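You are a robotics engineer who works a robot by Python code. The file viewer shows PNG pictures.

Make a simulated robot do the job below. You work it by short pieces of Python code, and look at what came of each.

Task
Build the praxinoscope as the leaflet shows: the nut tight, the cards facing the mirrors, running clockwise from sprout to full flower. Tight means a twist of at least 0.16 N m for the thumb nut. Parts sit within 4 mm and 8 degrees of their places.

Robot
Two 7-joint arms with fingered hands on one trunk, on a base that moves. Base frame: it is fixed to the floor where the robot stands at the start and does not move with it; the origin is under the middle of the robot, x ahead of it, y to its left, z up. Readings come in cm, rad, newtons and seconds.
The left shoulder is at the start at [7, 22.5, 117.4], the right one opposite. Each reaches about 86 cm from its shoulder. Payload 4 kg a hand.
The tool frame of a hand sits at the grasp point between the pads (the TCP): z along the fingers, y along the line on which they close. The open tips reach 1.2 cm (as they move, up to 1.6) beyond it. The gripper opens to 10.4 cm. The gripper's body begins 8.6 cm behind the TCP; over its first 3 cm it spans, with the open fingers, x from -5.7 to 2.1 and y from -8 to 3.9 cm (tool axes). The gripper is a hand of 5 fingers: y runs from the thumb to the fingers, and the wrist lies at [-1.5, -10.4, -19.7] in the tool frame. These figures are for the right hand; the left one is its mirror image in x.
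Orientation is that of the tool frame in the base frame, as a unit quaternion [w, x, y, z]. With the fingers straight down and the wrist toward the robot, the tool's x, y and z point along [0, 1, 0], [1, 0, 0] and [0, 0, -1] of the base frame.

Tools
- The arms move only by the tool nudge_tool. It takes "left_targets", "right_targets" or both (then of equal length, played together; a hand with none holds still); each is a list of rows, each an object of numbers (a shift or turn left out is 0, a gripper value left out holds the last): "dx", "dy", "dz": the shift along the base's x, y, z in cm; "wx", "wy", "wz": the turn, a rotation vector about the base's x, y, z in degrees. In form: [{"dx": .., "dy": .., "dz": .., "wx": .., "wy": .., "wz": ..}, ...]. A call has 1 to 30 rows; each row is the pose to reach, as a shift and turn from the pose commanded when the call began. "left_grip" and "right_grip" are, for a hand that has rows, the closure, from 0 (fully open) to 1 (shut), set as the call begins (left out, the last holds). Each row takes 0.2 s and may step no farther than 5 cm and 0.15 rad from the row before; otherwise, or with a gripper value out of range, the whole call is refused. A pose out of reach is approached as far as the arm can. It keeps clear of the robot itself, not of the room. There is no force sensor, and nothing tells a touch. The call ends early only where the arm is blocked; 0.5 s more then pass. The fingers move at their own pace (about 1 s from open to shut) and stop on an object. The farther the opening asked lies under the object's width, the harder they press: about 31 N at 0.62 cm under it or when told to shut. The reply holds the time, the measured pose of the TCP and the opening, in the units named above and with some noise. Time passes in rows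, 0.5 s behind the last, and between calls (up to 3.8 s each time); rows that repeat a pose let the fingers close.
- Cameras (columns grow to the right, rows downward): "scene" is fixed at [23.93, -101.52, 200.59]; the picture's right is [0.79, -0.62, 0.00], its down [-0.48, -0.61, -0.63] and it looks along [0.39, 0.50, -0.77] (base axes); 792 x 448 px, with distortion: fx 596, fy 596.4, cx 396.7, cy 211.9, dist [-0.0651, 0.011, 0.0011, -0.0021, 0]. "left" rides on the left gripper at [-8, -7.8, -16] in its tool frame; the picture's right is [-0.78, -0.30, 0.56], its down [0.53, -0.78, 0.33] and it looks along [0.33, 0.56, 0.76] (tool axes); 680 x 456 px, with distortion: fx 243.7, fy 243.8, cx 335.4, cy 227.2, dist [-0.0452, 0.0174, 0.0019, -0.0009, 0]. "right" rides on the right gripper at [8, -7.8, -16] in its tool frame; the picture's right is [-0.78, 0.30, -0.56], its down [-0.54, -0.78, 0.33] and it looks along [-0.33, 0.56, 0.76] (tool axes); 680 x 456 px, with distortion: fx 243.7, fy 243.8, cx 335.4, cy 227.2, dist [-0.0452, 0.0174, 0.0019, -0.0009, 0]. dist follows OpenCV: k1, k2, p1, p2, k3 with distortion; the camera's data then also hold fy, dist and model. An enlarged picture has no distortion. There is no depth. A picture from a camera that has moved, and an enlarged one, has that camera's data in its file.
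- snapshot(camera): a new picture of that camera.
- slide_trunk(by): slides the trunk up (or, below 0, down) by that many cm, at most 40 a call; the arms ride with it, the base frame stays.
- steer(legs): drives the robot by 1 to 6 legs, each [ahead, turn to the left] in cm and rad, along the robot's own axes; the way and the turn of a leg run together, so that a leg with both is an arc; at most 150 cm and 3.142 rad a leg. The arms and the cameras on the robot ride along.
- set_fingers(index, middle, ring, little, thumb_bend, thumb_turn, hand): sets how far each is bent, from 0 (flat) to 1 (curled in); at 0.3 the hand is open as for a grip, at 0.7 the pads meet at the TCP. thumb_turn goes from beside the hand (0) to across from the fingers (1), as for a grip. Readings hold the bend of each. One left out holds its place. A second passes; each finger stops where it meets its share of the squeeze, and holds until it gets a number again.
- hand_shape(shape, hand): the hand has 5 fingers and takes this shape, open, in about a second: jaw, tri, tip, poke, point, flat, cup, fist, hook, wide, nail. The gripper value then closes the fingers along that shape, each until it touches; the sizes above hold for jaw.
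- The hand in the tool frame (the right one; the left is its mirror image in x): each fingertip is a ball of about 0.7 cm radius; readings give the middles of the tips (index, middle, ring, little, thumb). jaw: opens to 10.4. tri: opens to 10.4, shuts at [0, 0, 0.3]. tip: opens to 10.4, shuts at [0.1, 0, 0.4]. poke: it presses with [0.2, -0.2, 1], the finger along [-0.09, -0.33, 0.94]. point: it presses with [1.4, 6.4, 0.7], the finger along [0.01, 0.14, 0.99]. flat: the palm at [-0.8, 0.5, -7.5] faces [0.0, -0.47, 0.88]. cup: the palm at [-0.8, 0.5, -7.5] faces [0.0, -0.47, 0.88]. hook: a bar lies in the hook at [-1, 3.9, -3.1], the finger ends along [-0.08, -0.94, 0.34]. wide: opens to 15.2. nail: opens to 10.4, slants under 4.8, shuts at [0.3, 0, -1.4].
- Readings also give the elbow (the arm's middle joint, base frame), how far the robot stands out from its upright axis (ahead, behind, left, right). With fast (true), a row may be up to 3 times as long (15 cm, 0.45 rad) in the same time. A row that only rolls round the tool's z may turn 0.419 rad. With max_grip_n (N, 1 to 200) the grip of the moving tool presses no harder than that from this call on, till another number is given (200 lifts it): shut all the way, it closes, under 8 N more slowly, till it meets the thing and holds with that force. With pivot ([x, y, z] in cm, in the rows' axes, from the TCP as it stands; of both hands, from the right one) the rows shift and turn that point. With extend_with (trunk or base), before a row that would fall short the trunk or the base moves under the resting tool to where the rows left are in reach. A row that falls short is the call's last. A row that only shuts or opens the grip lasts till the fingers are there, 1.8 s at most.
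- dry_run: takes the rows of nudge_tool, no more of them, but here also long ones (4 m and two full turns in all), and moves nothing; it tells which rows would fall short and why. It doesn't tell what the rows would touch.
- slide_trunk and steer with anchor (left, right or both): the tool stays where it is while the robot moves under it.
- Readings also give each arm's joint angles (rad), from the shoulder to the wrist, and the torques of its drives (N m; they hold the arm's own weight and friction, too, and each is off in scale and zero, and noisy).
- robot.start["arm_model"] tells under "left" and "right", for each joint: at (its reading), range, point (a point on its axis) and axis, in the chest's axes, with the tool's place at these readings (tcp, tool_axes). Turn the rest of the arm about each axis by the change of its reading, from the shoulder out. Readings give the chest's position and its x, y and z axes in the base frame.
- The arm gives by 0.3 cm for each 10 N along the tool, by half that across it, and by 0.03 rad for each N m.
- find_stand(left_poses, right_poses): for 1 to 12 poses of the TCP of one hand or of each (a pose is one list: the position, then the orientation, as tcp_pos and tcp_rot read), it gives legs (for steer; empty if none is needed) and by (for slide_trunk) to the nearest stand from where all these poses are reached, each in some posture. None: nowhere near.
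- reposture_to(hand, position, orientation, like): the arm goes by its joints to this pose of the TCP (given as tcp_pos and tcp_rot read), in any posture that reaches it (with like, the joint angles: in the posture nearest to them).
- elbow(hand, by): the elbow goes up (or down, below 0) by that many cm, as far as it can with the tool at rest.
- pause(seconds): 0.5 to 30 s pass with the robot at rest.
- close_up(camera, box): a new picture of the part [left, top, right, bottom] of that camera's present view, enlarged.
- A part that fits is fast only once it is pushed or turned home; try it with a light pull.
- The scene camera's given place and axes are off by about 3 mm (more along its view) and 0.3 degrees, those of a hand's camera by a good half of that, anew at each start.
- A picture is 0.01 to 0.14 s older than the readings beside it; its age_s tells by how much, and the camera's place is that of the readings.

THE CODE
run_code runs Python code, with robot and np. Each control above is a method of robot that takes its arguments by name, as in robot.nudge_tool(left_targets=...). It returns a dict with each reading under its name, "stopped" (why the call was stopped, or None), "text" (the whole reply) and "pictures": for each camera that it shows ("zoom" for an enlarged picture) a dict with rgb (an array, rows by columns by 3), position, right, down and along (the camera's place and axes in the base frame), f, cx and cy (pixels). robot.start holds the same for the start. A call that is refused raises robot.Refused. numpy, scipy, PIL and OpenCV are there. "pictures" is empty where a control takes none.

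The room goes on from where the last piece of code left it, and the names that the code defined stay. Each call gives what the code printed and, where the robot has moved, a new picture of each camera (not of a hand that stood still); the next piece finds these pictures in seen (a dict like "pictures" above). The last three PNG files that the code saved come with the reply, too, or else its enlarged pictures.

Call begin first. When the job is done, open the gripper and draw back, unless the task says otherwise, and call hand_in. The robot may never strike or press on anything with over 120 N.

Request:
begin()

```text
The code runs in /workdir/runs/start0.
clock: 0.0
left_tcp_pos: [58.31, 6.85, 109.06]
left_tcp_rot: [0.0, 0.707, 0.707, 0.0]
left_grip_width: 10.36
left_shape: jaw
left_bend: [0.3, 0.3, 0.3, 0.3, 0.3, 0.97]
left_fingertips: [[-0.63, 5.77, 0.32], [1.09, 5.97, 0.4], [2.82, 5.92, -0.02], [4.37, 5.74, -1.94], [0.08, -5.87, 0.21]]
left_joint angles: [1.223, 0.237, -0.728, 1.726, 0.59, -1.981, 0.829]
left_joint torques: [16.96, -0.78, 5.61, 1.6, -0.68, 0.55, -0.05]
left_elbow: [38.02, 28.91, 107.64]
right_tcp_pos: [37.83, -40.44, 100.34]
right_tcp_rot: [0.0, 0.707, 0.708, -0.001]
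right_grip_width: 10.37
right_shape: jaw
right_bend: [0.3, 0.3, 0.3, 0.3, 0.3, 0.97]
right_fingertips: [[0.57, 5.73, 0.35], [-1.03, 5.87, 0.36], [-2.82, 5.93, 0.01], [-4.32, 5.7, -1.88], [-0.01, -5.88, 0.19]]
right_joint angles: [0.052, 2.529, -0.63, 2.356, 0.96, -0.068, 1.335]
right_joint torques: [4.2, 14.03, 4.39, -2.74, -0.09, 0.26, 0.06]
right_elbow: [7.32, -42.44, 143.92]
trunk travel left (down, up): [-66.9, 27.1]
robot x, y, heading: [0.23, -0.1, 0.004]
stands out: [65.9, 27.0, 36.1, 50.1]
chest position: [0.03, -0.0, 117.49]
chest axes: [[1.0, 0.0, -0.0002], [0.0, 1.0, 0.0001], [0.0002, -0.0001, 1.0]]
at 0 s; pictures: scene, right, left
```

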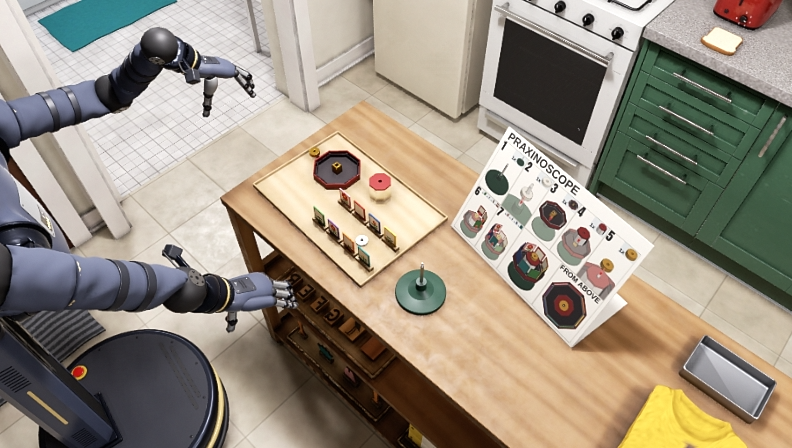

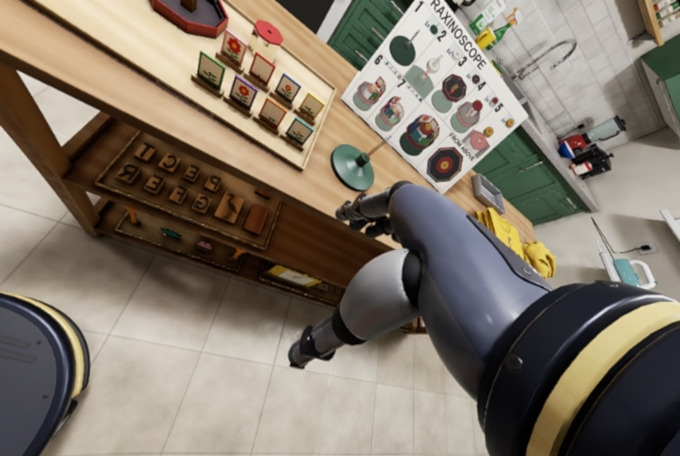

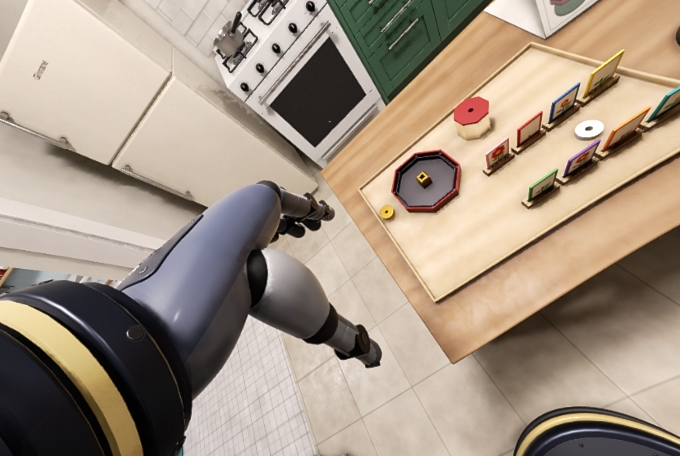

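```python
r=robot.close_up(camera="scene", box=[440,115,670,355])
from PIL import Image
def save(r,name,cam='zoom'):
    Image.fromarray(np.asarray(r['pictures'][cam]['rgb']).astype(np.uint8)).save(name)
print(r['pictures']['zoom']['rgb'].shape, r['text'])
save(r,'a.png')
r=robot.close_up(camera="scene", box=[245,120,460,325])
save(r,'b.png')
print(robot.start.keys())
print(robot.start['arm_model'])
```

```text
(447, 792, 3) 1.83 times; it has an f, cx and cy of its own
dict_keys(['stopped', 'text', 'clock', 'left_tcp_pos', 'left_tcp_rot', 'left_grip_width', 'left_shape', 'left_bend', 'left_fingertips', 'left_joint angles', 'left_joint torques', 'left_elbow', 'right_tcp_pos', 'right_tcp_rot', 'right_grip_width', 'right_shape', 'right_bend', 'right_fingertips', 'right_joint angles', 'right_joint torques', 'right_elbow', 'trunk travel left (down, up)', 'robot x, y, heading', 'stands out', 'chest position', 'chest axes', 'pictures', 'arm_model'])
{'left': {'at': [1.22295, 0.23684, -0.72867, 1.72613, 0.58992, -1.98095, 0.82851], 'range': [[-1.15192, 2.96706], [-0.40143, 2.56563], [-2.56563, 2.56563], [0.03491, 2.51327], [-2.86234, 2.86234], [-2.00713, 2.00713], [-3.00197, 3.00197]], 'point': [[6.98, 15.51, 0.01], [6.98, 22.51, 0.01], [16.03, 24.84, -3.27], [37.94, 28.96, -9.63], [42.4, 22.52, -3.22], [47.78, 8.28, 11.36], [51.09, 8.28, 6.97]], 'axis': [[0.0, -1.0, 0.0001], [0.3408, 0.0001, 0.9401], [-0.9139, -0.2347, 0.3313], [-0.0623, -0.7253, -0.6856], [-0.255, 0.6757, -0.6917], [-0.5885, -0.6761, -0.4434], [-0.6019, 0.0002, 0.7986]], 'slides': [False, False, False, False, False, False, False], 'tcp': [58.22, 6.78, -8.37], 'tool_axes': [[0.0, 1.0, -0.0002], [1.0, 0.0, 0.0001], [0.0001, -0.0002, -1.0]]}, 'right': {'at': [0.05184, 2.52933, -0.63041, 2.35602, 0.9608, -0.06772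, 1.3357], 'range': [[-1.15192, 2.96706], [-0.40143, 2.56563], [-2.56563, 2.56563], [0.03491, 2.51327], [-2.86234, 2.86234], [-2.00713, 2.00713], [-3.00197, 3.00197]], 'point': [[6.98, -15.49, 0.01], [6.98, -22.49, 0.01], [6.56, -28.18, 8.1], [7.23, -42.41, 26.39], [14.41, -43.26, 19.32], [27.34, -41.89, 2.72], [30.64, -41.9, -1.68]], 'axis': [[0.0, -1.0, 0.0001], [-0.9987, 0.0, -0.0519], [-0.0425, -0.5746, 0.8173], [0.5646, 0.6611, 0.4941], [0.613, 0.0651, -0.7874], [0.7765, -0.2339, 0.5851], [0.6017, -0.0008, -0.7987]], 'slides': [False, False, False, False, False, False, False], 'tcp': [37.78, -40.4, -17.01], 'tool_axes': [[0.0013, 1.0, 0.0], [1.0, -0.0013, -0.0002], [-0.0002, 0.0, -1.0]]}}
at 0 s; pictures: a.png, b.png
```

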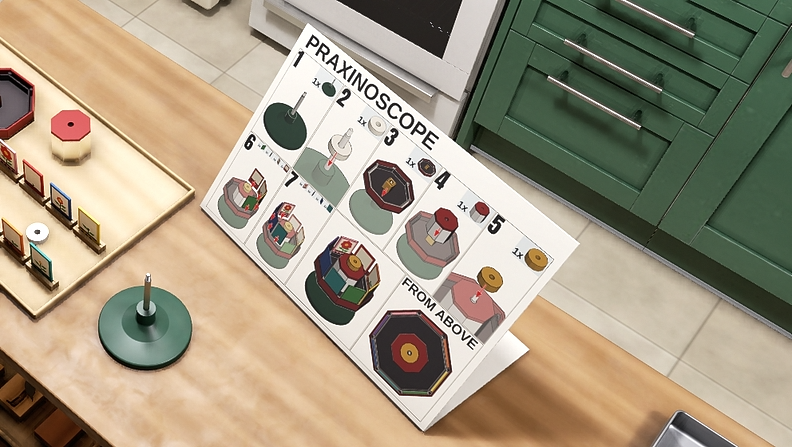

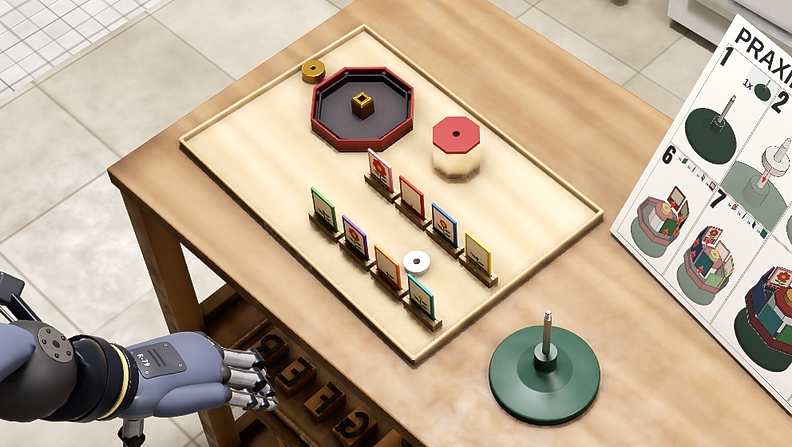

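```python
r=robot.close_up(camera="scene", box=[465,130,597,205]); save(r,'a.png')
r=robot.close_up(camera="scene", box=[445,180,577,300]); save(r,'b.png')
r=robot.close_up(camera="scene", box=[520,195,660,335]); save(r,'c.png')
```

```text
at 0 s; pictures: a.png, b.png, c.png
```

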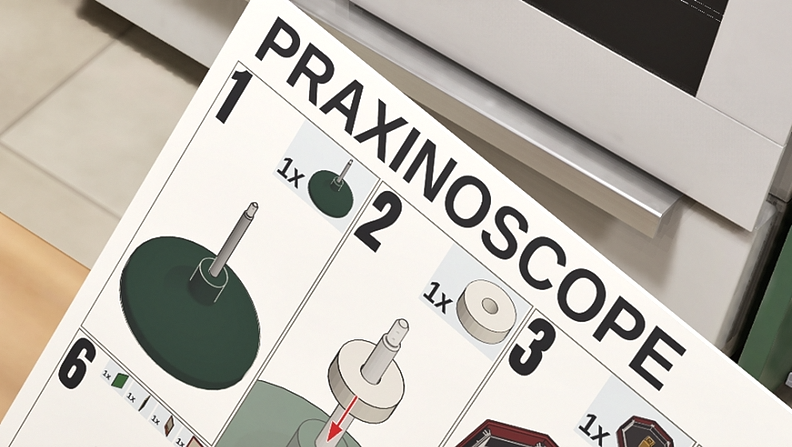

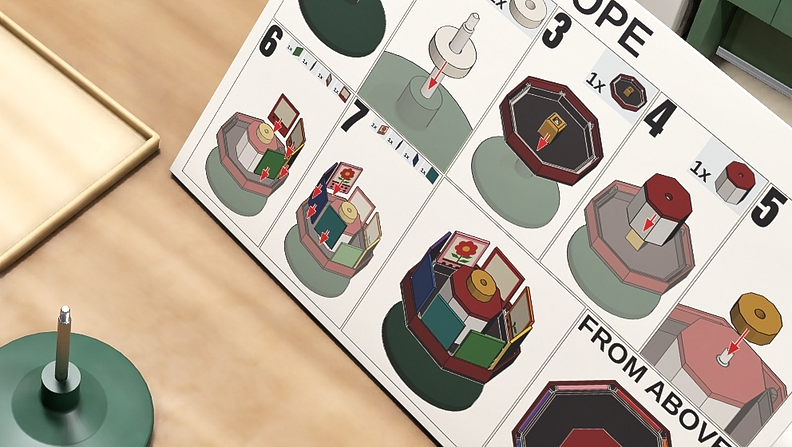

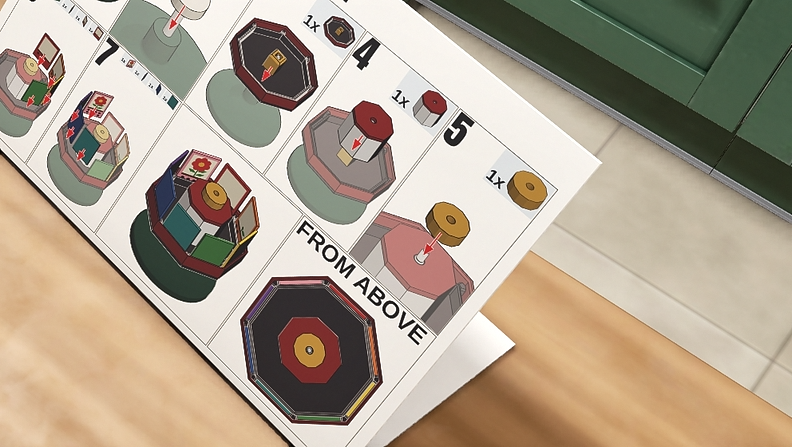

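```python
r=robot.close_up(camera="scene", box=[455,180,545,260]); save(r,'a.png')
r=robot.close_up(camera="scene", box=[490,225,590,300]); save(r,'b.png')
r=robot.close_up(camera="scene", box=[525,265,615,340]); save(r,'c.png')
```

```text
at 0 s; pictures: a.png, b.png, c.png
```

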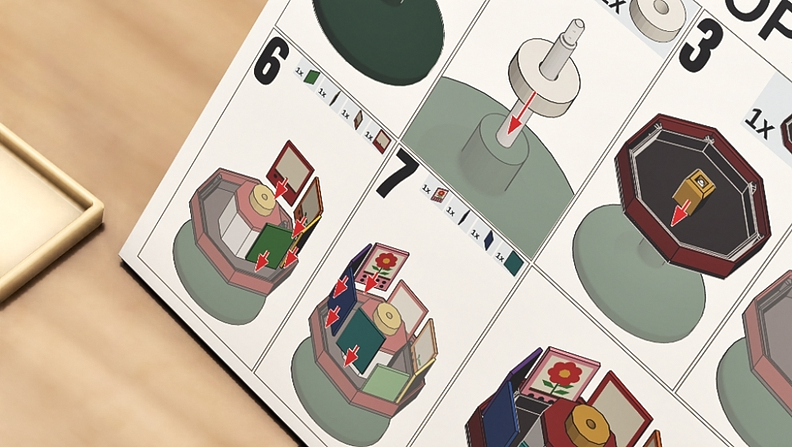

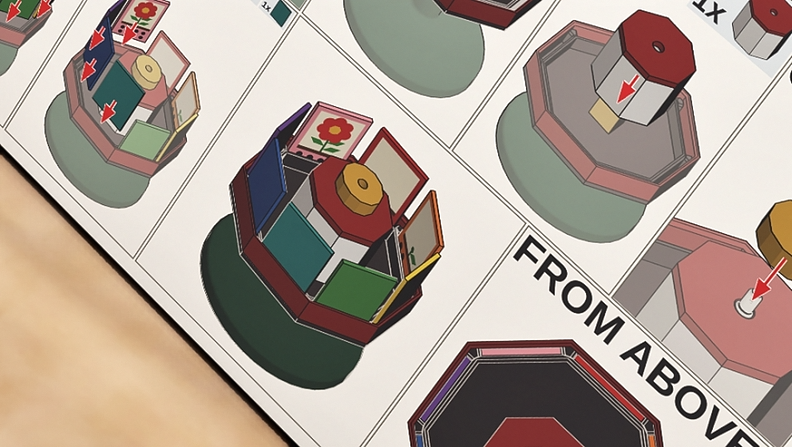

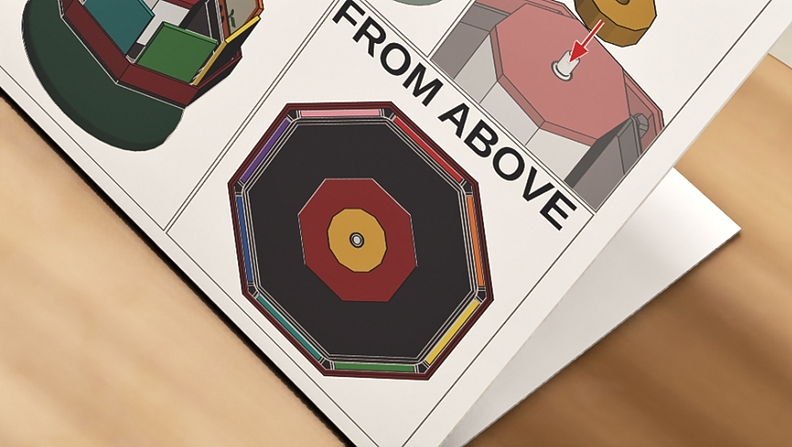

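```python
r=robot.close_up(camera="scene", box=[300,180,412,278]); save(r,'a.png')
r=robot.close_up(camera="scene", box=[295,135,405,205]); save(r,'b.png')
r=robot.close_up(camera="scene", box=[380,250,460,320]); save(r,'c.png')
```

```text
at 0 s; pictures: a.png, b.png, c.png
```

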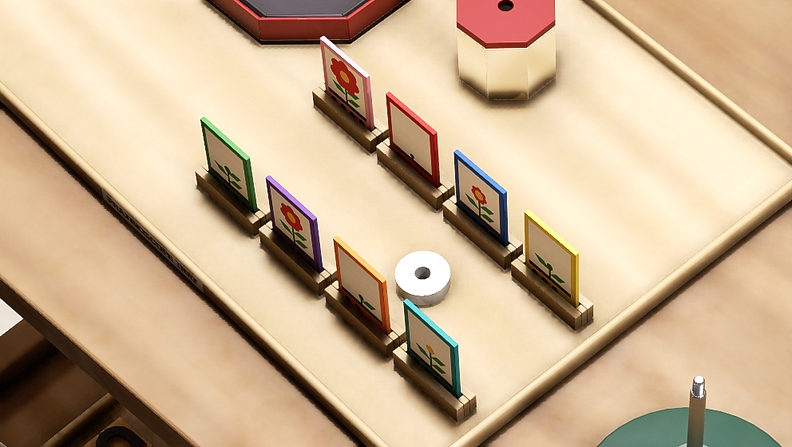

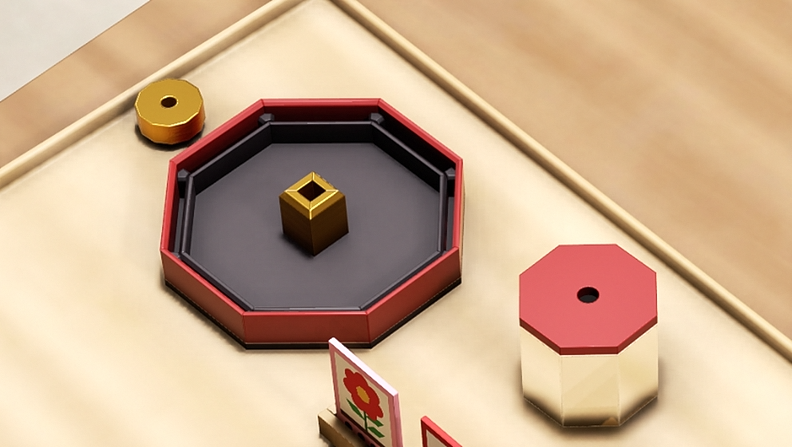

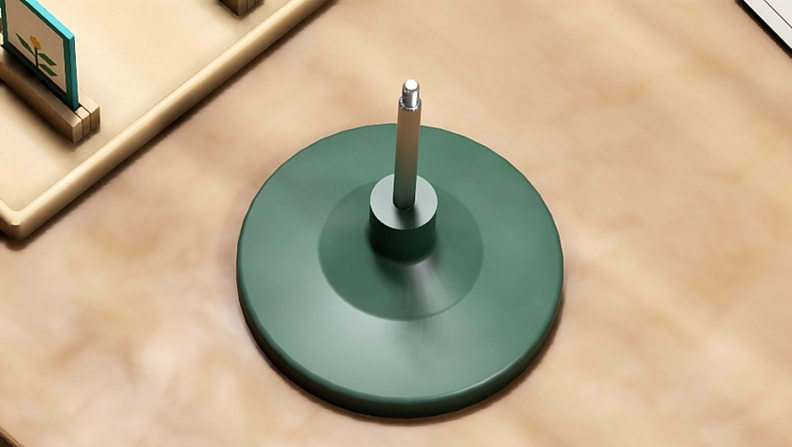

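```python
import cv2, json, pickle
from PIL import Image, ImageDraw
from scipy.spatial.transform import Rotation as Rot
np.set_printoptions(precision=3, suppress=True, linewidth=160)
for k,v in robot.start['pictures'].items():
    print(k,{a:b for a,b in v.items() if a!='rgb'})
def K(p):
    return np.array([[p['f'],0,p['cx']],[0,p.get('fy',p['f']),p['cy']],[0,0,1.]])
def D(p):
    d=p.get('dist',None)
    return np.zeros(5) if d is None else np.array(d,float)
def Rc(p): return np.array([p['right'],p['down'],p['along']],float)
def ray(p,u,v):
    x=cv2.undistortPoints(np.array([[[u,v]]],float),K(p),D(p))[0,0]
    d=Rc(p).T@np.array([x[0],x[1],1.]); return np.array(p['position'],float), d/np.linalg.norm(d)
def proj(p,P):
    P=np.atleast_2d(np.array(P,float))
    X=(P-np.array(p['position']))@Rc(p).T
    uv,_=cv2.projectPoints(X,np.zeros(3),np.zeros(3),K(p),D(p)); return uv[:,0,:]
def onz(p,u,v,z):
    o,d=ray(p,u,v); return o+d*(z-o[2])/d[2]
def tri(obs):
    A=np.zeros((3,3));b=np.zeros(3);rs=[]
    for p,u,v in obs:
        o,d=ray(p,u,v);M=np.eye(3)-np.outer(d,d);A+=M;b+=M@o;rs.append((o,M))
    X=np.linalg.solve(A,b); return X,[float(np.round(np.linalg.norm(M@(X-o)),3)) for o,M in rs]
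P={}
def zoom(cam,box,name):
    r=robot.close_up(camera=cam,box=[int(round(b)) for b in box]); p=r['pictures']['zoom']; P[name]=p
    Image.fromarray(np.asarray(p['rgb']).astype(np.uint8)).save(name+'.png'); return p
p=zoom('left',[350,30,680,250],'l0')
print({a:b for a,b in p.items() if a!='rgb'})
p=zoom('right',[140,0,420,200],'r0')
p=zoom('scene',[245,120,460,325],'s0')
print({a:b for a,b in p.items() if a!='rgb'})
```

```text
scene {'position': array([  23.93, -101.52,  200.59]), 'right': array([ 0.786, -0.618,  0.   ]), 'down': array([-0.478, -0.608, -0.633]), 'along': array([ 0.391,  0.498, -0.774]), 'f': 596.0, 'cx': 396.7, 'cy': 211.9, 'fy': 596.4, 'dist': array([-0.065,  0.011,  0.001, -0.002,  0.   ]), 'model': 'radial', 'age_s': 0.102}
right {'position': array([ 30.05, -32.33, 116.35]), 'right': array([ 0.296, -0.776,  0.557]), 'down': array([-0.777, -0.535, -0.333]), 'along': array([ 0.556, -0.334, -0.761]), 'f': 243.7, 'cx': 335.4, 'cy': 227.2, 'fy': 243.8, 'dist': array([-0.045,  0.017,  0.002, -0.001,  0.   ]), 'model': 'radial', 'age_s': 0.097}
left {'position': array([ 50.51,  -1.26, 125.26]), 'right': array([-0.295, -0.776, -0.558]), 'down': array([-0.777,  0.535, -0.332]), 'along': array([ 0.556,  0.335, -0.761]), 'f': 243.7, 'cx': 335.4, 'cy': 227.2, 'fy': 243.8, 'dist': array([-0.045,  0.017,  0.002, -0.001,  0.   ]), 'model': 'radial', 'age_s': 0.115}
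{'position': array([ 50.51,  -1.26, 125.26]), 'right': array([-0.295, -0.776, -0.558]), 'down': array([-0.777,  0.535, -0.332]), 'along': array([ 0.556,  0.335, -0.761]), 'f': 487.5, 'cx': -27.1, 'cy': 409.4, 'age_s': 0.115}
{'position': array([  23.93, -101.52,  200.59]), 'right': array([ 0.786, -0.618,  0.   ]), 'down': array([-0.478, -0.608, -0.633]), 'along': array([ 0.391,  0.498, -0.774]), 'f': 1294.3, 'cx': 492.3, 'cy': 200.5, 'age_s': 0.102}
at 0 s; pictures: l0.png, r0.png, s0.png
```

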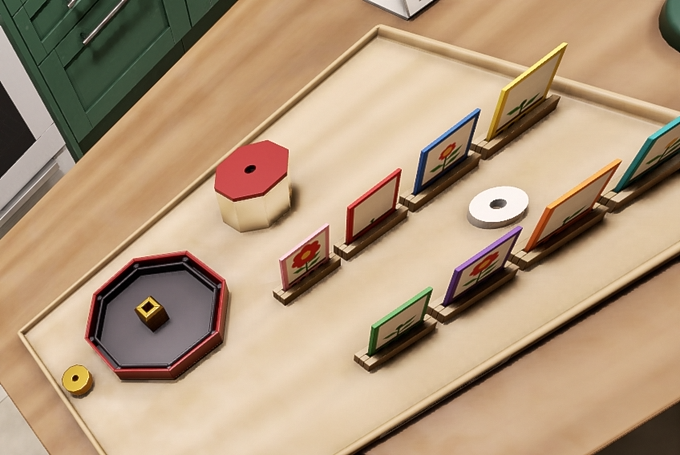

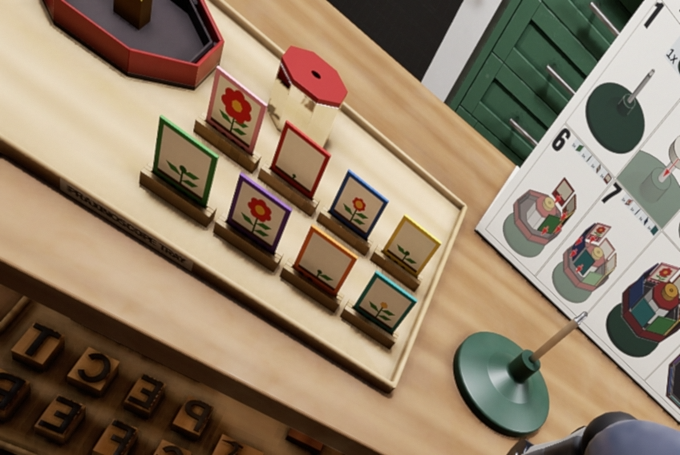

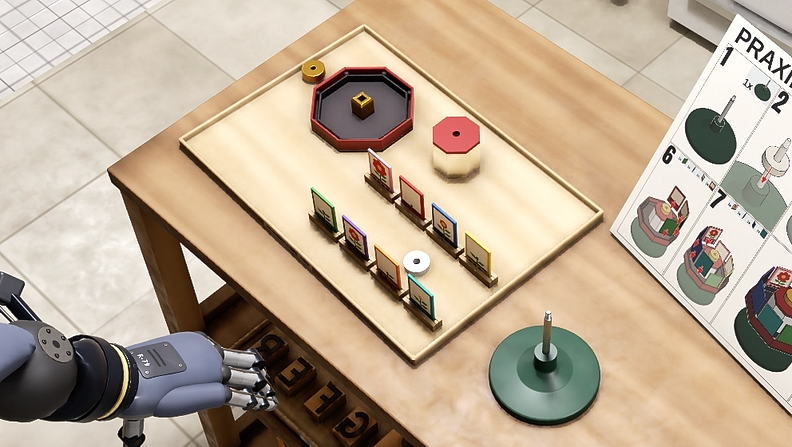

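```python
s,l,r_=P['s0'],P['l0'],P['r0']
print('prism top',tri([(s,456,133.5),(l,250,170),(r_,316,74)]))
print('drum hub',tri([(s,362,98),(l,148.5,306)]))
print('nut',tri([(s,312.5,67),(l,75.5,378)]))
print('washer',tri([(s,416.5,261),(l,498,204)]))
print('spindle top',tri([(s,547.5,313),(r_,584,315)]))
print('tray corner far right',tri([(s,602,214),(l,379,27),(r_,466,206)]))
print('tray corner near right',tri([(s,415,360),(r_,393,389)]))
print('tray corner far left',tri([(s,363,27),(l,19,332)]))
for n,a,b,c in [('green L',(311,188),(372,323),(161,117)),('green R',(334,208),(431,288),(218,155)),('yellow R',(491,251),(566,43),(440,243)),('yellow L',(467,232),(501,92),(406,215)),('pink L',(368,149),(281,259),(218,67)),('pink R',(391,168),(329,225),(266,104))]:
    print(n,tri([(s,*a),(l,*b),(r_,*c)]))
print('table corner',tri([(s,108,171),(robot.start['pictures']['left'],452,363)]))
```

```text
prism top (array([ 84.401, -16.955,  85.497]), [0.654, 0.519, 0.432])
drum hub (array([79.72 , -3.854, 83.925]), [0.601, 0.601])
nut (array([78.458,  5.78 , 82.479]), [0.682, 0.682])
washer (array([ 71.057, -27.051,  82.023]), [0.498, 0.498])
spindle top (array([ 73.943, -46.915,  92.008]), [0.256, 0.256])
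tray corner far right (array([ 92.806, -34.373,  81.2  ]), [0.373, 0.402, 0.375])
tray corner near right (array([ 63.818, -37.055,  80.427]), [0.466, 0.466])
tray corner far left (array([88.788,  9.179, 81.2  ]), [0.442, 0.442])
green L (array([ 65.749, -14.123,  86.477]), [0.646, 0.369, 0.596])
green R (array([ 66.115, -18.026,  86.471]), [0.692, 0.453, 0.441])
yellow R (array([ 76.348, -33.899,  86.429]), [0.685, 0.508, 0.493])
yellow L (array([ 76.073, -30.049,  86.27 ]), [0.581, 0.421, 0.314])
pink L (array([ 74.245, -13.231,  86.409]), [0.71, 0.467, 0.496])
pink R (array([ 74.638, -17.145,  86.365]), [0.739, 0.549, 0.473])
table corner (array([49.976,  7.898, 81.301]), [0.519, 0.519])
at 0 s; pictures: none, as the robot has not moved
```

```python
import time,datetime
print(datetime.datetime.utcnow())
for i in range(4):
    r=robot.snapshot(camera='right'); p=r['pictures']['right']; print(p['position'],np.array(p['along']).tolist(),np.array(p['right']).tolist(),[k for k in r.keys()])
r=robot.hand_shape(shape='tip',hand='right'); print(r['text'])
for g in [0.5,0.7,0.85,1.0]:
    r=robot.nudge_tool(right_targets=[{}],right_grip=g,max_grip_n=10)
    print(g,r['right_grip_width'],r['right_bend'],r['right_fingertips'],r['right_tcp_pos'],r['right_tcp_rot'],r['pictures']['right']['position'])
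zoom('right',[220,170,460,370],'a')
zoom('scene',[190,250,320,350],'b')
```

```text
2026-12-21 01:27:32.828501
[ 30.05 -32.33 116.35] [0.5558, -0.3342, -0.7612] [0.2957, -0.7762, 0.5568] ['stopped', 'text', 'taken', 'pictures']
[ 30.05 -32.33 116.35] [0.5558, -0.3342, -0.7612] [0.2957, -0.7762, 0.5568] ['stopped', 'text', 'taken', 'pictures']
[ 30.05 -32.33 116.35] [0.5558, -0.3342, -0.7612] [0.2957, -0.7762, 0.5568] ['stopped', 'text', 'taken', 'pictures']
[ 30.05 -32.33 116.35] [0.5558, -0.3342, -0.7612] [0.2957, -0.7762, 0.5568] ['stopped', 'text', 'taken', 'pictures']
clock: 0.9
left_tcp_pos: [58.3, 6.85, 109.07]
left_tcp_rot: [0.0, 0.707, 0.707, 0.0]
left_grip_width: 10.36
left_shape: jaw
left_bend: [0.3, 0.3, 0.3, 0.3, 0.3, 0.97]
left_fingertips: [[-0.63, 5.77, 0.32], [1.09, 5.97, 0.4], [2.82, 5.92, -0.02], [4.37, 5.74, -1.94], [0.08, -5.87, 0.21]]
left_joint angles: [1.223, 0.237, -0.728, 1.726, 0.59, -1.981, 0.829]
left_joint torques: [16.93, -0.43, 5.54, 2.5, -0.62, 0.59, -0.09]
left_elbow: [37.97, 28.94, 107.58]
right_tcp_pos: [37.82, -40.44, 100.34]
right_tcp_rot: [0.0, 0.707, 0.708, -0.001]
right_grip_width: 10.32
right_shape: tip
right_bend: [0.31, 0.9, 0.92, 0.92, 0.3, 0.97]
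right_fingertips: [[-0.01, 5.72, 0.32], [-0.89, -0.4, -4.23], [-2.44, -0.83, -5.02], [-3.6, -0.87, -5.59], [-0.01, -5.88, 0.19]]
right_joint angles: [0.052, 2.529, -0.63, 2.356, 0.962, -0.068, 1.335]
right_joint torques: [4.02, 13.96, 4.46, -2.6, -0.06, 0.25, 0.06]
right_elbow: [7.39, -42.31, 143.68]
trunk travel left (down, up): [-66.9, 27.1]
robot x, y, heading: [0.23, -0.1, 0.004]
stands out: [65.9, 27.0, 36.1, 50.1]
chest position: [0.02, -0.0, 117.49]
chest axes: [[1.0, 0.0, -0.0001], [0.0, 1.0, 0.0001], [0.0001, -0.0001, 1.0]]
Traceback (most recent call last):
  File "code7", line 8, in <module>
    print(g,r['right_grip_width'],r['right_bend'],r['right_fingertips'],r['right_tcp_pos'],r['right_tcp_rot'],r['pictures']['right']['position'])
                                                                                                              ~~~~~~~~~~~~~^^^^^^^^^
KeyError: 'right'
at 2 s; pictures: scene, right
```

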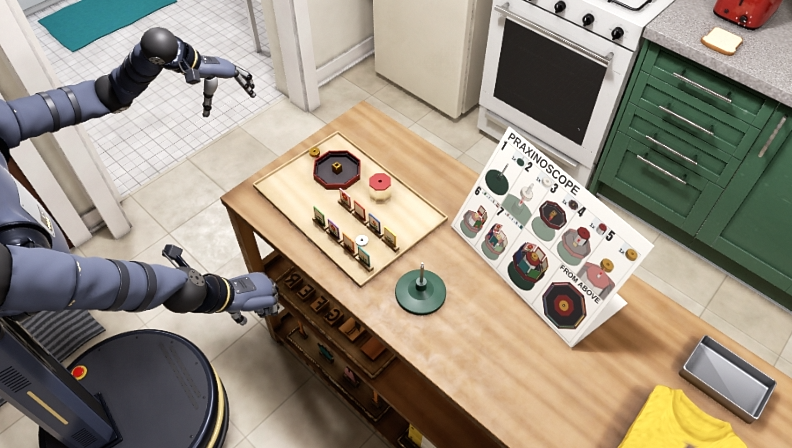

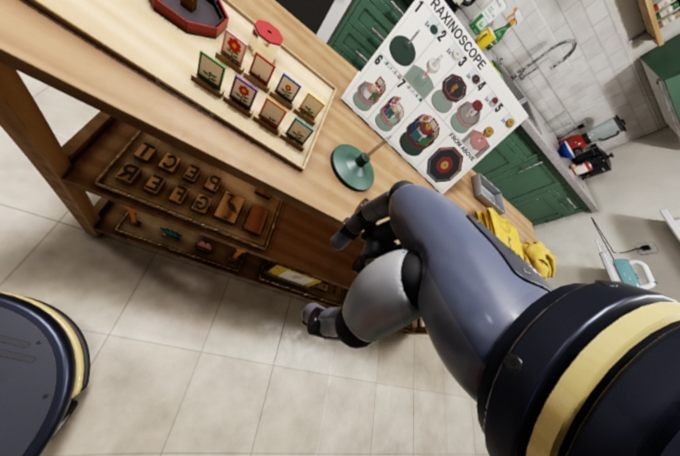

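```python
FT={}
for sh in ['tip','nail','tri','jaw']:
    r=robot.hand_shape(shape=sh,hand='right')
    print(sh)
    for g in [0.3,0.5,0.6,0.7,0.85,1.0]:
        r=robot.nudge_tool(right_targets=[{}],right_grip=g,max_grip_n=10)
        FT[sh,g]=r['right_fingertips']
        print(g,r['right_grip_width'],r['right_bend'],r['right_fingertips'],r['right_tcp_pos'])
        if g==0.7: zoom('right',[220,170,460,370],'sh_'+sh)
print(r['text'])
```

```text
tip
0.3 7.32 [0.42, 0.93, 0.95, 0.96, 0.42, 1.0] [[-0.09, 4.32, 0.43], [-0.9, -0.39, -4.68], [-2.48, -0.66, -5.62], [-3.62, -0.82, -6.23], [0.01, -4.38, 0.41]] [37.83, -40.44, 100.34]
0.5 5.08 [0.5, 0.93, 0.95, 0.96, 0.5, 1.0] [[-0.02, 3.25, 0.37], [-0.9, -0.39, -4.68], [-2.53, -0.72, -5.54], [-3.74, -0.78, -6.18], [-0.02, -3.48, 0.35]] [37.83, -40.44, 100.33]
0.6 4.14 [0.55, 0.93, 0.95, 0.96, 0.53, 1.0] [[0.03, 2.77, 0.4], [-0.9, -0.39, -4.68], [-2.53, -0.72, -5.54], [-3.58, -0.77, -6.17], [0.03, -2.78, 0.26]] [37.83, -40.44, 100.34]
0.7 3.14 [0.59, 0.93, 0.95, 0.96, 0.57, 1.0] [[-0.04, 2.07, 0.48], [-0.9, -0.39, -4.68], [-2.53, -0.72, -5.54], [-3.58, -0.77, -6.17], [0.01, -2.3, 0.2]] [37.83, -40.44, 100.34]
0.85 1.61 [0.71, 0.95, 0.97, 0.98, 0.65, 1.0] [[0.25, 0.57, 0.08], [-0.89, -0.38, -5.07], [-2.49, -0.76, -5.78], [-3.61, -0.82, -6.4], [0.06, -0.78, 0.08]] [37.83, -40.44, 100.34]
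1.0 0.01 [0.7, 0.95, 0.97, 0.98, 0.7, 1.0] [[0.23, 0.25, 0.35], [-0.89, -0.38, -5.07], [-2.49, -0.76, -5.78], [-3.61, -0.82, -6.4], [-0.07, -0.58, 0.31]] [37.83, -40.44, 100.33]
nail
0.3 7.09 [0.47, 0.94, 0.96, 0.97, 0.44, 1.0] [[-0.02, 3.67, 0.39], [-0.93, -0.48, -4.79], [-2.5, -0.73, -5.68], [-3.66, -0.78, -6.29], [-0.01, -3.99, 0.33]] [37.83, -40.44, 100.34]
0.5 5.13 [0.57, 0.93, 0.95, 0.96, 0.38, 1.0] [[0.15, 3.2, -1.11], [-0.9, -0.46, -4.62], [-2.51, -0.63, -5.58], [-3.54, -0.8, -6.25], [0.03, -3.23, -1.16]] [37.83, -40.44, 100.34]
0.6 4.21 [0.64, 0.93, 0.95, 0.96, 0.41, 1.0] [[0.14, 2.76, -1.46], [-0.9, -0.46, -4.62], [-2.54, -0.69, -5.51], [-3.54, -0.8, -6.25], [0.09, -2.91, -1.53]] [37.83, -40.44, 100.33]
0.7 3.1 [0.71, 0.93, 0.95, 0.96, 0.5, 1.0] [[0.19, 2.21, -1.38], [-0.9, -0.46, -4.62], [-2.54, -0.69, -5.51], [-3.54, -0.8, -6.25], [0.2, -2.42, -1.49]] [37.83, -40.44, 100.34]
0.85 1.55 [0.73, 0.93, 0.95, 0.96, 0.5, 1.0] [[0.23, 1.54, -1.35], [-0.9, -0.46, -4.62], [-2.56, -0.72, -5.56], [-3.55, -0.82, -6.09], [0.22, -1.64, -1.49]] [37.83, -40.44, 100.34]
1.0 0.0 [0.76, 0.93, 0.95, 0.96, 0.52, 1.0] [[0.35, 0.48, -1.33], [-0.9, -0.46, -4.62], [-2.56, -0.72, -5.56], [-3.74, -0.85, -6.03], [0.19, -0.75, -1.41]] [37.83, -40.44, 100.34]
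tri
0.3 7.23 [0.42, 0.42, 0.95, 0.96, 0.42, 0.99] [[0.99, 4.3, 0.38], [-0.92, 4.29, 0.45], [-2.56, -0.72, -5.56], [-3.76, -0.86, -6.22], [-0.04, -4.16, 0.31]] [37.83, -40.44, 100.34]
0.5 5.11 [0.5, 0.5, 0.95, 0.96, 0.51, 1.0] [[0.88, 3.32, 0.34], [-0.84, 3.28, 0.31], [-2.51, -0.66, -5.54], [-3.6, -0.83, -6.2], [0.02, -3.35, 0.38]] [37.83, -40.44, 100.33]
0.6 3.98 [0.54, 0.54, 0.95, 0.96, 0.55, 1.0] [[0.74, 2.63, 0.37], [-0.92, 2.72, 0.41], [-2.51, -0.66, -5.54], [-3.64, -0.84, -6.21], [-0.02, -2.72, 0.3]] [37.83, -40.44, 100.33]
0.7 3.24 [0.58, 0.58, 0.95, 0.96, 0.57, 1.0] [[0.81, 2.29, 0.34], [-0.92, 2.31, 0.36], [-2.48, -0.68, -5.6], [-3.57, -0.81, -6.24], [-0.02, -2.27, 0.22]] [37.83, -40.44, 100.34]
0.85 1.55 [0.65, 0.65, 0.95, 0.96, 0.64, 1.0] [[0.91, 1.34, 0.44], [-0.97, 1.27, 0.27], [-2.51, -0.74, -5.53], [-3.77, -0.78, -6.23], [-0.01, -1.35, 0.31]] [37.83, -40.44, 100.33]
1.0 0.03 [0.71, 0.71, 0.95, 0.96, 0.7, 1.0] [[0.94, 0.53, 0.28], [-0.75, 0.45, 0.45], [-2.49, -0.78, -5.53], [-3.64, -0.76, -6.2], [0.06, -0.42, 0.25]] [37.83, -40.44, 100.34]
jaw
0.3 7.33 [0.42, 0.42, 0.42, 0.43, 0.41, 0.99] [[0.58, 4.32, 0.43], [-1.06, 4.31, 0.38], [-2.81, 4.35, -0.12], [-4.27, 4.62, -1.42], [-0.02, -4.45, 0.32]] [37.83, -40.44, 100.34]
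0.5 5.15 [0.5, 0.5, 0.5, 0.5, 0.5, 1.0] [[0.53, 3.27, 0.42], [-1.08, 3.27, 0.36], [-2.76, 3.43, 0.06], [-4.16, 3.57, -1.26], [0.05, -3.45, 0.33]] [37.83, -40.44, 100.33]
0.6 4.23 [0.55, 0.54, 0.54, 0.54, 0.53, 1.0] [[0.64, 2.67, 0.4], [-1.07, 2.8, 0.39], [-2.65, 2.92, 0.01], [-4.18, 3.07, -1.24], [-0.04, -2.87, 0.32]] [37.83, -40.44, 100.34]
0.7 3.19 [0.58, 0.58, 0.58, 0.58, 0.57, 1.0] [[0.59, 2.2, 0.45], [-1.08, 2.31, 0.38], [-2.62, 2.45, -0.04], [-4.24, 2.54, -1.21], [-0.01, -2.35, 0.25]] [37.83, -40.44, 100.34]
0.85 1.6 [0.65, 0.64, 0.64, 0.64, 0.63, 1.0] [[0.61, 1.33, 0.37], [-1.14, 1.34, 0.35], [-2.73, 1.66, 0.04], [-4.27, 1.68, -1.17], [-0.02, -1.5, 0.3]] [37.83, -40.44, 100.33]
1.0 0.0 [0.69, 0.71, 0.71, 0.71, 0.7, 1.0] [[0.59, 0.32, 0.45], [-1.17, 0.27, 0.38], [-2.71, 0.36, 0.06], [-4.18, 0.55, -1.15], [-0.06, -0.7, 0.3]] [37.83, -40.44, 100.34]
clock: 36.5
left_tcp_pos: [58.3, 6.85, 109.06]
left_tcp_rot: [0.0, 0.707, 0.707, 0.0]
left_grip_width: 10.36
left_shape: jaw
left_bend: [0.3, 0.3, 0.3, 0.3, 0.3, 0.97]
left_fingertips: [[-0.63, 5.77, 0.32], [1.09, 5.97, 0.4], [2.82, 5.92, -0.02], [4.37, 5.74, -1.94], [0.08, -5.87, 0.21]]
left_joint angles: [1.223, 0.237, -0.728, 1.726, 0.59, -1.981, 0.829]
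left_joint torques: [16.9, -0.53, 5.31, 2.36, -0.63, 0.64, -0.15]
left_elbow: [38.03, 29.4, 107.77]
right_tcp_pos: [37.83, -40.44, 100.34]
right_tcp_rot: [0.0, 0.707, 0.708, -0.001]
right_grip_width: 0.0
right_shape: jaw
right_bend: [0.69, 0.71, 0.71, 0.71, 0.7, 1.0]
right_fingertips: [[0.59, 0.32, 0.45], [-1.17, 0.27, 0.38], [-2.71, 0.36, 0.06], [-4.18, 0.55, -1.15], [-0.06, -0.7, 0.3]]
right_joint angles: [0.052, 2.529, -0.63, 2.356, 0.962, -0.068, 1.335]
right_joint torques: [4.28, 14.01, 4.18, -2.4, -0.02, 0.25, 0.03]
right_elbow: [7.13, -42.53, 143.88]
right joints allow a turn about the tool's z of: [2.618, -6.283]
trunk travel left (down, up): [-66.9, 27.1]
robot x, y, heading: [0.23, -0.1, 0.004]
stands out: [65.9, 27.0, 36.1, 50.1]
chest position: [0.03, -0.0, 117.49]
chest axes: [[1.0, 0.0, -0.0001], [0.0, 1.0, 0.0001], [0.0001, -0.0001, 1.0]]
at 37 s; pictures: scene, right, sh_nail.png, sh_tri.png, sh_jaw.png
```

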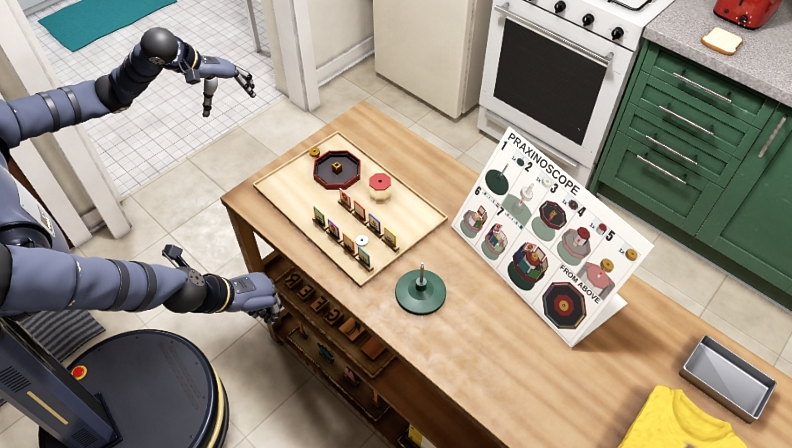

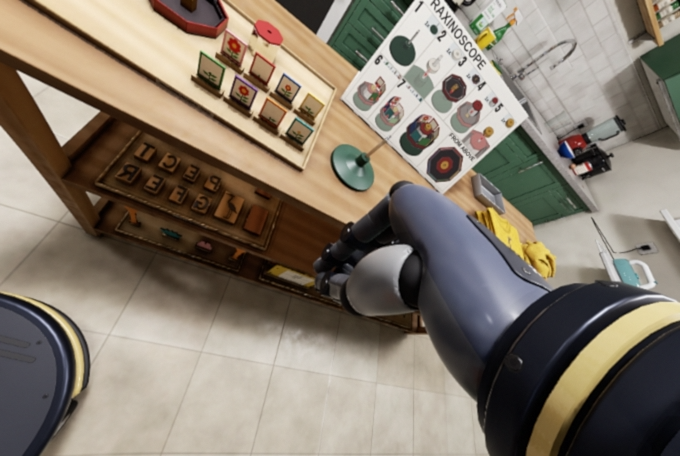

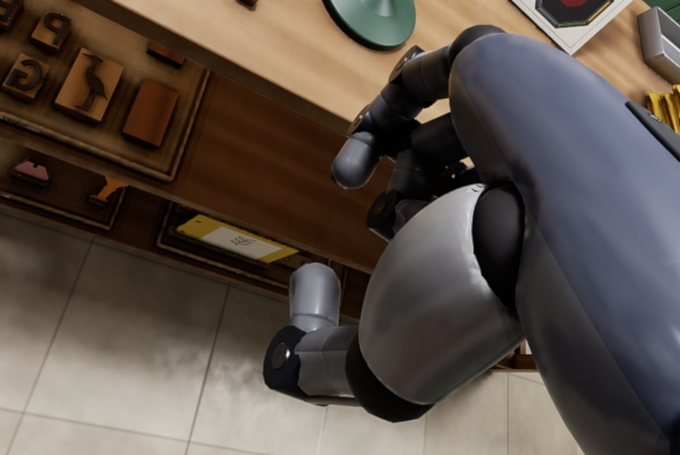

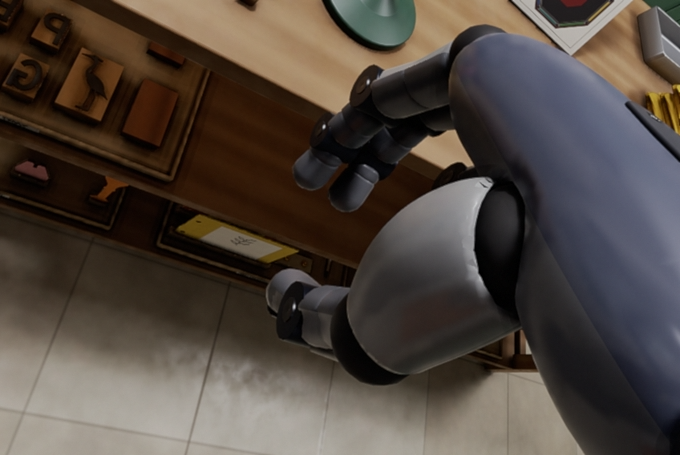

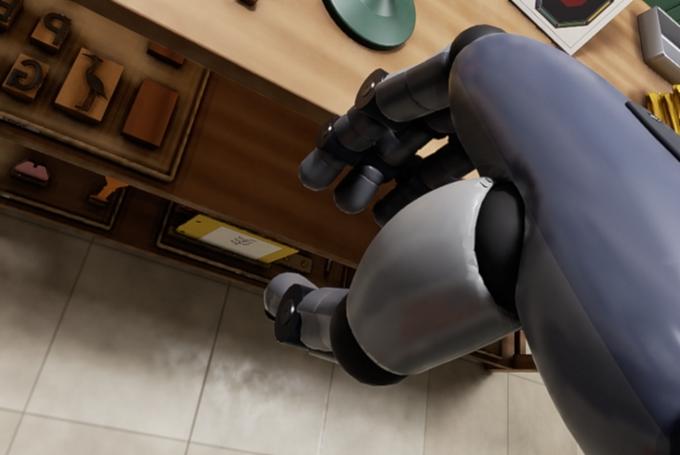

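```python
from scipy.optimize import least_squares
AM=robot.start['arm_model']
def fk(h,q,full=False):
    m=AM[h]; R=np.eye(3); t=np.zeros(3); pts=[]
    for i in range(7):
        a=np.array(m['axis'][i],float); a/=np.linalg.norm(a); p=np.array(m['point'][i],float)
        pts.append(R@p+t)
        Ri=Rot.from_rotvec(a*(q[i]-m['at'][i])).as_matrix(); ti=p-Ri@p
        t=R@ti+t; R=R@Ri
    T=np.array(m['tool_axes'],float).T
    if full: return R@np.array(m['tcp'])+t, R@T, np.array(pts)
    return R@np.array(m['tcp'])+t, R@T
R0=np.array([[0,1,0],[1,0,0],[0,0,-1.]]).T
def Rz(d): return Rot.from_euler('z',d,degrees=True).as_matrix()
def Ry(d): return Rot.from_euler('y',d,degrees=True).as_matrix()
def Rx(d): return Rot.from_euler('x',d,degrees=True).as_matrix()
def Rdown(yaw): return Rz(yaw)@R0
def ik(h,pos,R,q0,w=0.02):
    rg=np.array(AM[h]['range'])
    def f(q):
        p,Rq=fk(h,q); return np.r_[(p-pos)/10,Rot.from_matrix(Rq@R.T).as_rotvec(),w*(q-q0)*0.1]
    s=least_squares(f,np.clip(q0,rg[:,0]+.06,rg[:,1]-.06),bounds=(rg[:,0]+.05,rg[:,1]-.05),max_nfev=60)
    return s.x,np.linalg.norm(s.fun[:6])
print(fk('left',AM['left']['at'],True))
print(fk('left',np.zeros(7),True))
print(fk('right',np.zeros(7),True))
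S=robot.start['pictures']['scene']
for uv in [(221,199),(300,282),(400,388),(455,447)]: print('edge',onz(S,*uv,80))
for uv in [(228,410),(200,345),(145,329),(215,445)]: print('base',onz(S,*uv,20),onz(S,*uv,28))
Rr=robot.start['pictures']['right']
print('leaflet',tri([(S,451,226),(Rr,341,98)]),tri([(S,654,245),(Rr,529,115)]),tri([(S,572,347),(Rr,441,194)]))
```

```text
(array([58.22,  6.78, -8.37]), array([[ 0.,  1.,  0.],
       [ 1.,  0., -0.],
       [-0.,  0., -1.]]), array([[ 6.98, 15.51,  0.01],
       [ 6.98, 22.51,  0.01],
       [16.03, 24.84, -3.27],
       [37.94, 28.96, -9.63],
       [42.4 , 22.52, -3.22],
       [47.78,  8.28, 11.36],
       [51.09,  8.28,  6.97]]))
(array([  3.447,  21.021, -86.033]), array([[ 0.   ,  0.799, -0.602],
       [ 1.   ,  0.   ,  0.   ],
       [ 0.   , -0.602, -0.799]]), array([[  6.98 ,  15.51 ,   0.01 ],
       [  6.981,  22.51 ,   0.01 ],
       [  6.982,  22.516,  -9.894],
       [  8.985,  22.508, -32.991],
       [  6.986,  22.509, -42.914],
       [  6.985,  22.514, -63.992],
       [  6.985,  22.516, -69.49 ]]))
(array([  3.452, -20.999, -86.025]), array([[ 0.   ,  0.799, -0.602],
       [ 1.   , -0.   , -0.   ],
       [-0.   , -0.602, -0.799]]), array([[  6.98 , -15.49 ,   0.01 ],
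       [  6.98 , -22.49 ,   0.01 ],
       [  6.981, -22.489,  -9.89 ],
       [  8.98 , -22.501, -32.986],
       [  6.983, -22.501, -42.9  ],
       [  6.983, -22.512, -63.986],
       [  6.975, -22.504, -69.486]]))
edge [50.771  8.596 80.   ]
edge [ 53.409 -26.661  80.   ]
edge [ 55.781 -62.168  80.   ]
edge [ 56.72  -78.669  80.   ]
base [ 25.112 -15.403  20.   ] [ 25.06  -19.218  28.   ]
base [28.358 10.139 20.   ] [28.162  5.192 28.   ]
base [16.086 27.156 20.   ] [16.434 21.456 28.   ]
base [ 16.788 -22.618  20.   ] [ 17.104 -26.113  28.   ]
leaflet (array([ 92.877, -36.383,  80.008]), [0.149, 0.149]) (array([106.221, -79.089, 106.752]), [0.078, 0.078]) (array([ 91.461, -78.652,  79.986]), [0.191, 0.191])
at 37 s; pictures: none, as the robot has not moved
```

```python
def margin(h,q):
    rg=np.array(AM[h]['range']); return float(np.min(np.minimum(q-rg[:,0],rg[:,1]-q)))
rng=np.random.default_rng(0)
def reach(h,pos,R,base,n=6):
    bx,by,bh,cz=base
    p=Rz(-bh)@(np.array(pos)-np.array([bx,by,cz])); Rr=Rz(-bh)@R
    best=None; rg=np.array(AM[h]['range'])
    for k in range(n):
        q0=np.array([0.7,0.6,0,1.4,0,0,0])+rng.normal(size=7)*[.4,.4,.8,.3,1.2,.5,1.2]
        q,e=ik(h,p,Rr,q0)
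        if e<0.01:
            m=margin(h,q)
            if best is None or m>best[0]: best=(m,q)
    return best
for base in [(20,-35,0,125),(20,-35,0,135),(20,-45,0,130),(20,-25,0,130)]:
    print(base)
    for h in ['left','right']:
        s=''
        for yaw in range(-180,180,30):
            b=reach(h,[74,-47,90],Rdown(yaw),base,4); s+=' %d:%s'%(yaw,'--' if b is None else '%.1f'%b[0])
        print(' ',h,s)
```

```text
(20, -35, 0, 125)
  left  -180:-- -150:-- -120:0.3 -90:0.5 -60:0.6 -30:0.2 0:0.3 30:0.2 60:-- 90:-- 120:-- 150:--
  right  -180:0.2 -150:0.1 -120:0.1 -90:0.1 -60:0.1 -30:0.2 0:0.5 30:0.7 60:0.8 90:0.6 120:0.6 150:0.3
(20, -35, 0, 135)
  left  -180:-- -150:-- -120:-- -90:0.4 -60:0.4 -30:0.4 0:0.1 30:0.1 60:-- 90:-- 120:-- 150:--
  right  -180:0.2 -150:0.2 -120:-- -90:0.1 -60:0.3 -30:0.5 0:0.8 30:0.9 60:1.0 90:0.9 120:0.6 150:0.4
(20, -45, 0, 130)
  left  -180:-- -150:0.2 -120:0.6 -90:0.7 -60:0.6 -30:0.7 0:0.6 30:0.1 60:0.1 90:0.1 120:-- 150:--
  right  -180:-- -150:-- -120:-- -90:-- -60:0.1 -30:0.3 0:0.6 30:0.6 60:0.4 90:0.5 120:0.4 150:0.4
(20, -25, 0, 130)
  left  -180:-- -150:-- -120:-- -90:0.1 -60:0.2 -30:0.1 0:-- 30:-- 60:-- 90:-- 120:-- 150:--
  right  -180:0.3 -150:-- -120:0.1 -90:0.1 -60:0.5 -30:0.6 0:0.7 30:0.8 60:0.5 90:0.9 120:0.6 150:0.5
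at 37 s; pictures: none, as the robot has not moved
```

```python
def q2R(q): return Rot.from_quat([q[1],q[2],q[3],q[0]]).as_matrix()
def R2q(R):
    q=Rot.from_matrix(R).as_quat(); return [float(q[3]),float(q[0]),float(q[1]),float(q[2])]
last={'r':r}
cmd={}
def meas(h,r=None):
    r=r or last['r']; return np.array(r[h+'_tcp_pos'],float), q2R(r[h+'_tcp_rot'])
def sync(h=None):
    for k in ([h] if h else ['left','right']): cmd[k]=meas(k)
sync()
def rec(r):
    last['r']=r
    if r.get('stopped'): print('STOPPED',r['stopped'])
    return r
def row(p0,R0_,p,R):
    d=p-p0; w=np.degrees(Rot.from_matrix(R@R0_.T).as_rotvec())
    return dict(dx=float(d[0]),dy=float(d[1]),dz=float(d[2]),wx=float(w[0]),wy=float(w[1]),wz=float(w[2]))
def interp(p0,Ra,p1,Rb,step=3.0,astep=6.0):
    rv=Rot.from_matrix(Rb@Ra.T).as_rotvec()
    n=int(max(1,np.ceil(np.linalg.norm(p1-p0)/step),np.ceil(np.degrees(np.linalg.norm(rv))/astep)))
    return [(p0+(p1-p0)*k/n,Rot.from_rotvec(rv*k/n).as_matrix()@Ra) for k in range(1,n+1)]
def play(h,poses,**kw):
    for i in range(0,len(poses),30):
        seg=poses[i:i+30]; p0,Ra=cmd[h]
        r=rec(robot.nudge_tool(**{h+'_targets':[row(p0,Ra,p,R) for p,R in seg]},**kw))
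        cmd[h]=(np.array(seg[-1][0]),np.array(seg[-1][1]))
        pm,Rm=meas(h)
        if r.get('stopped') or np.linalg.norm(pm-cmd[h][0])>1.5:
            print(r['text']); sync(h); raise RuntimeError('short')
    return r
def move(h,pos=None,R=None,step=3.0,astep=6.0,hold=0,**kw):
    p0,Ra=cmd[h]; pos=p0 if pos is None else np.array(pos,float); R=Ra if R is None else R
    ps=interp(p0,Ra,pos,R,step,astep); ps+= [ps[-1]]*hold
    return play(h,ps,**kw)
def rel(h,d,**kw): return move(h,cmd[h][0]+np.array(d,float),**kw)
def err(h):
    pm,Rm=meas(h); return pm-cmd[h][0], np.degrees(Rot.from_matrix(Rm@cmd[h][1].T).as_rotvec())
def st(h):
    r=last['r']; e=err(h)
    print(h,'pos',meas(h)[0],'err',e[0],e[1],'w',r[h+'_grip_width'],'q',np.round(r[h+'_joint angles'],2),'elb',r[h+'_elbow'])
def grip(h,g,n=None,hold=0):
    kw={h+'_grip':g}
    if n: kw['max_grip_n']=n
    return play(h,[cmd[h]]*(1+hold),**kw)
def dry(h,pos,R):
    p0,Ra=cmd[h]; ps=interp(p0,Ra,np.array(pos,float),R,10,20)
    return robot.dry_run(**{h+'_targets':[row(p0,Ra,p,R) for p,R in ps]})['text']
def snap(cam,name):
    p=robot.snapshot(camera=cam)['pictures'][cam]; P[name]=p
    Image.fromarray(np.asarray(p['rgb']).astype(np.uint8)).save(name+'.png'); return p
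print(dry('right',[35,-38,108],Rdown(-80)))
print(dry('right',[35,-38,108],Rdown(-60)))
print(robot.find_stand(left_poses=[[74,-47,90]+R2q(Rdown(-30)),[78.5,5.8,82]+R2q(Rdown(0)),[84,-17,84]+R2q(Rdown(0))],right_poses=[[74,-53,84]+R2q(Rdown(60))])['text'])
```

```text
every row is in reach
right fingertips at the last pose, as now bent (base frame): [[35.6, -38.2, 107.7], [33.9, -38.4, 107.7], [32.4, -38.8, 108.1], [30.9, -39.2, 109.3], [34.9, -37.4, 107.8]]
every row is in reach
right fingertips at the last pose, as now bent (base frame): [[35.6, -37.9, 107.7], [34.1, -38.7, 107.7], [32.8, -39.7, 108.1], [31.6, -40.5, 109.3], [34.7, -37.5, 107.8]]
legs: [[0.0, -0.927], [37.5, 0.0], [0.0, 0.927]]
by: 0.0
at 37 s; pictures: scene
```

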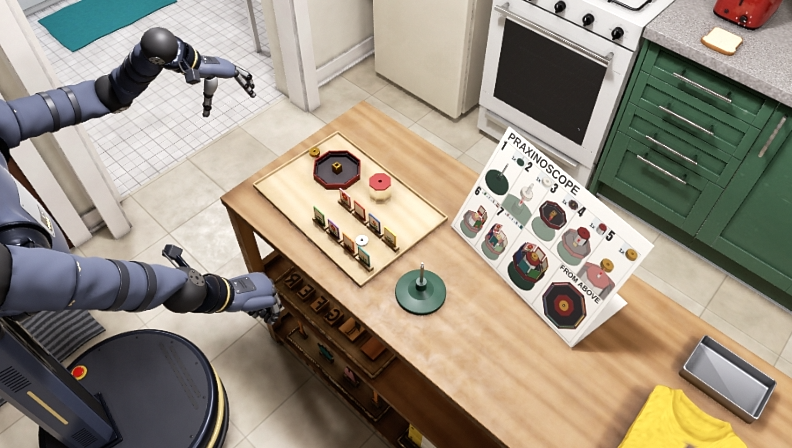

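```python
move('right',[35,-38,108],Rdown(-80)); st('right')
```

```text
right pos [ 34.84 -37.91 107.99] err [-0.16  0.09 -0.01] [-0.114 -0.01  -0.358] w 0.0 q [-0.04  2.33  0.18  2.39  1.69 -1.52  2.3 ] elb [10.16, -46.09, 140.41]
at 40 s; pictures: scene, right
```

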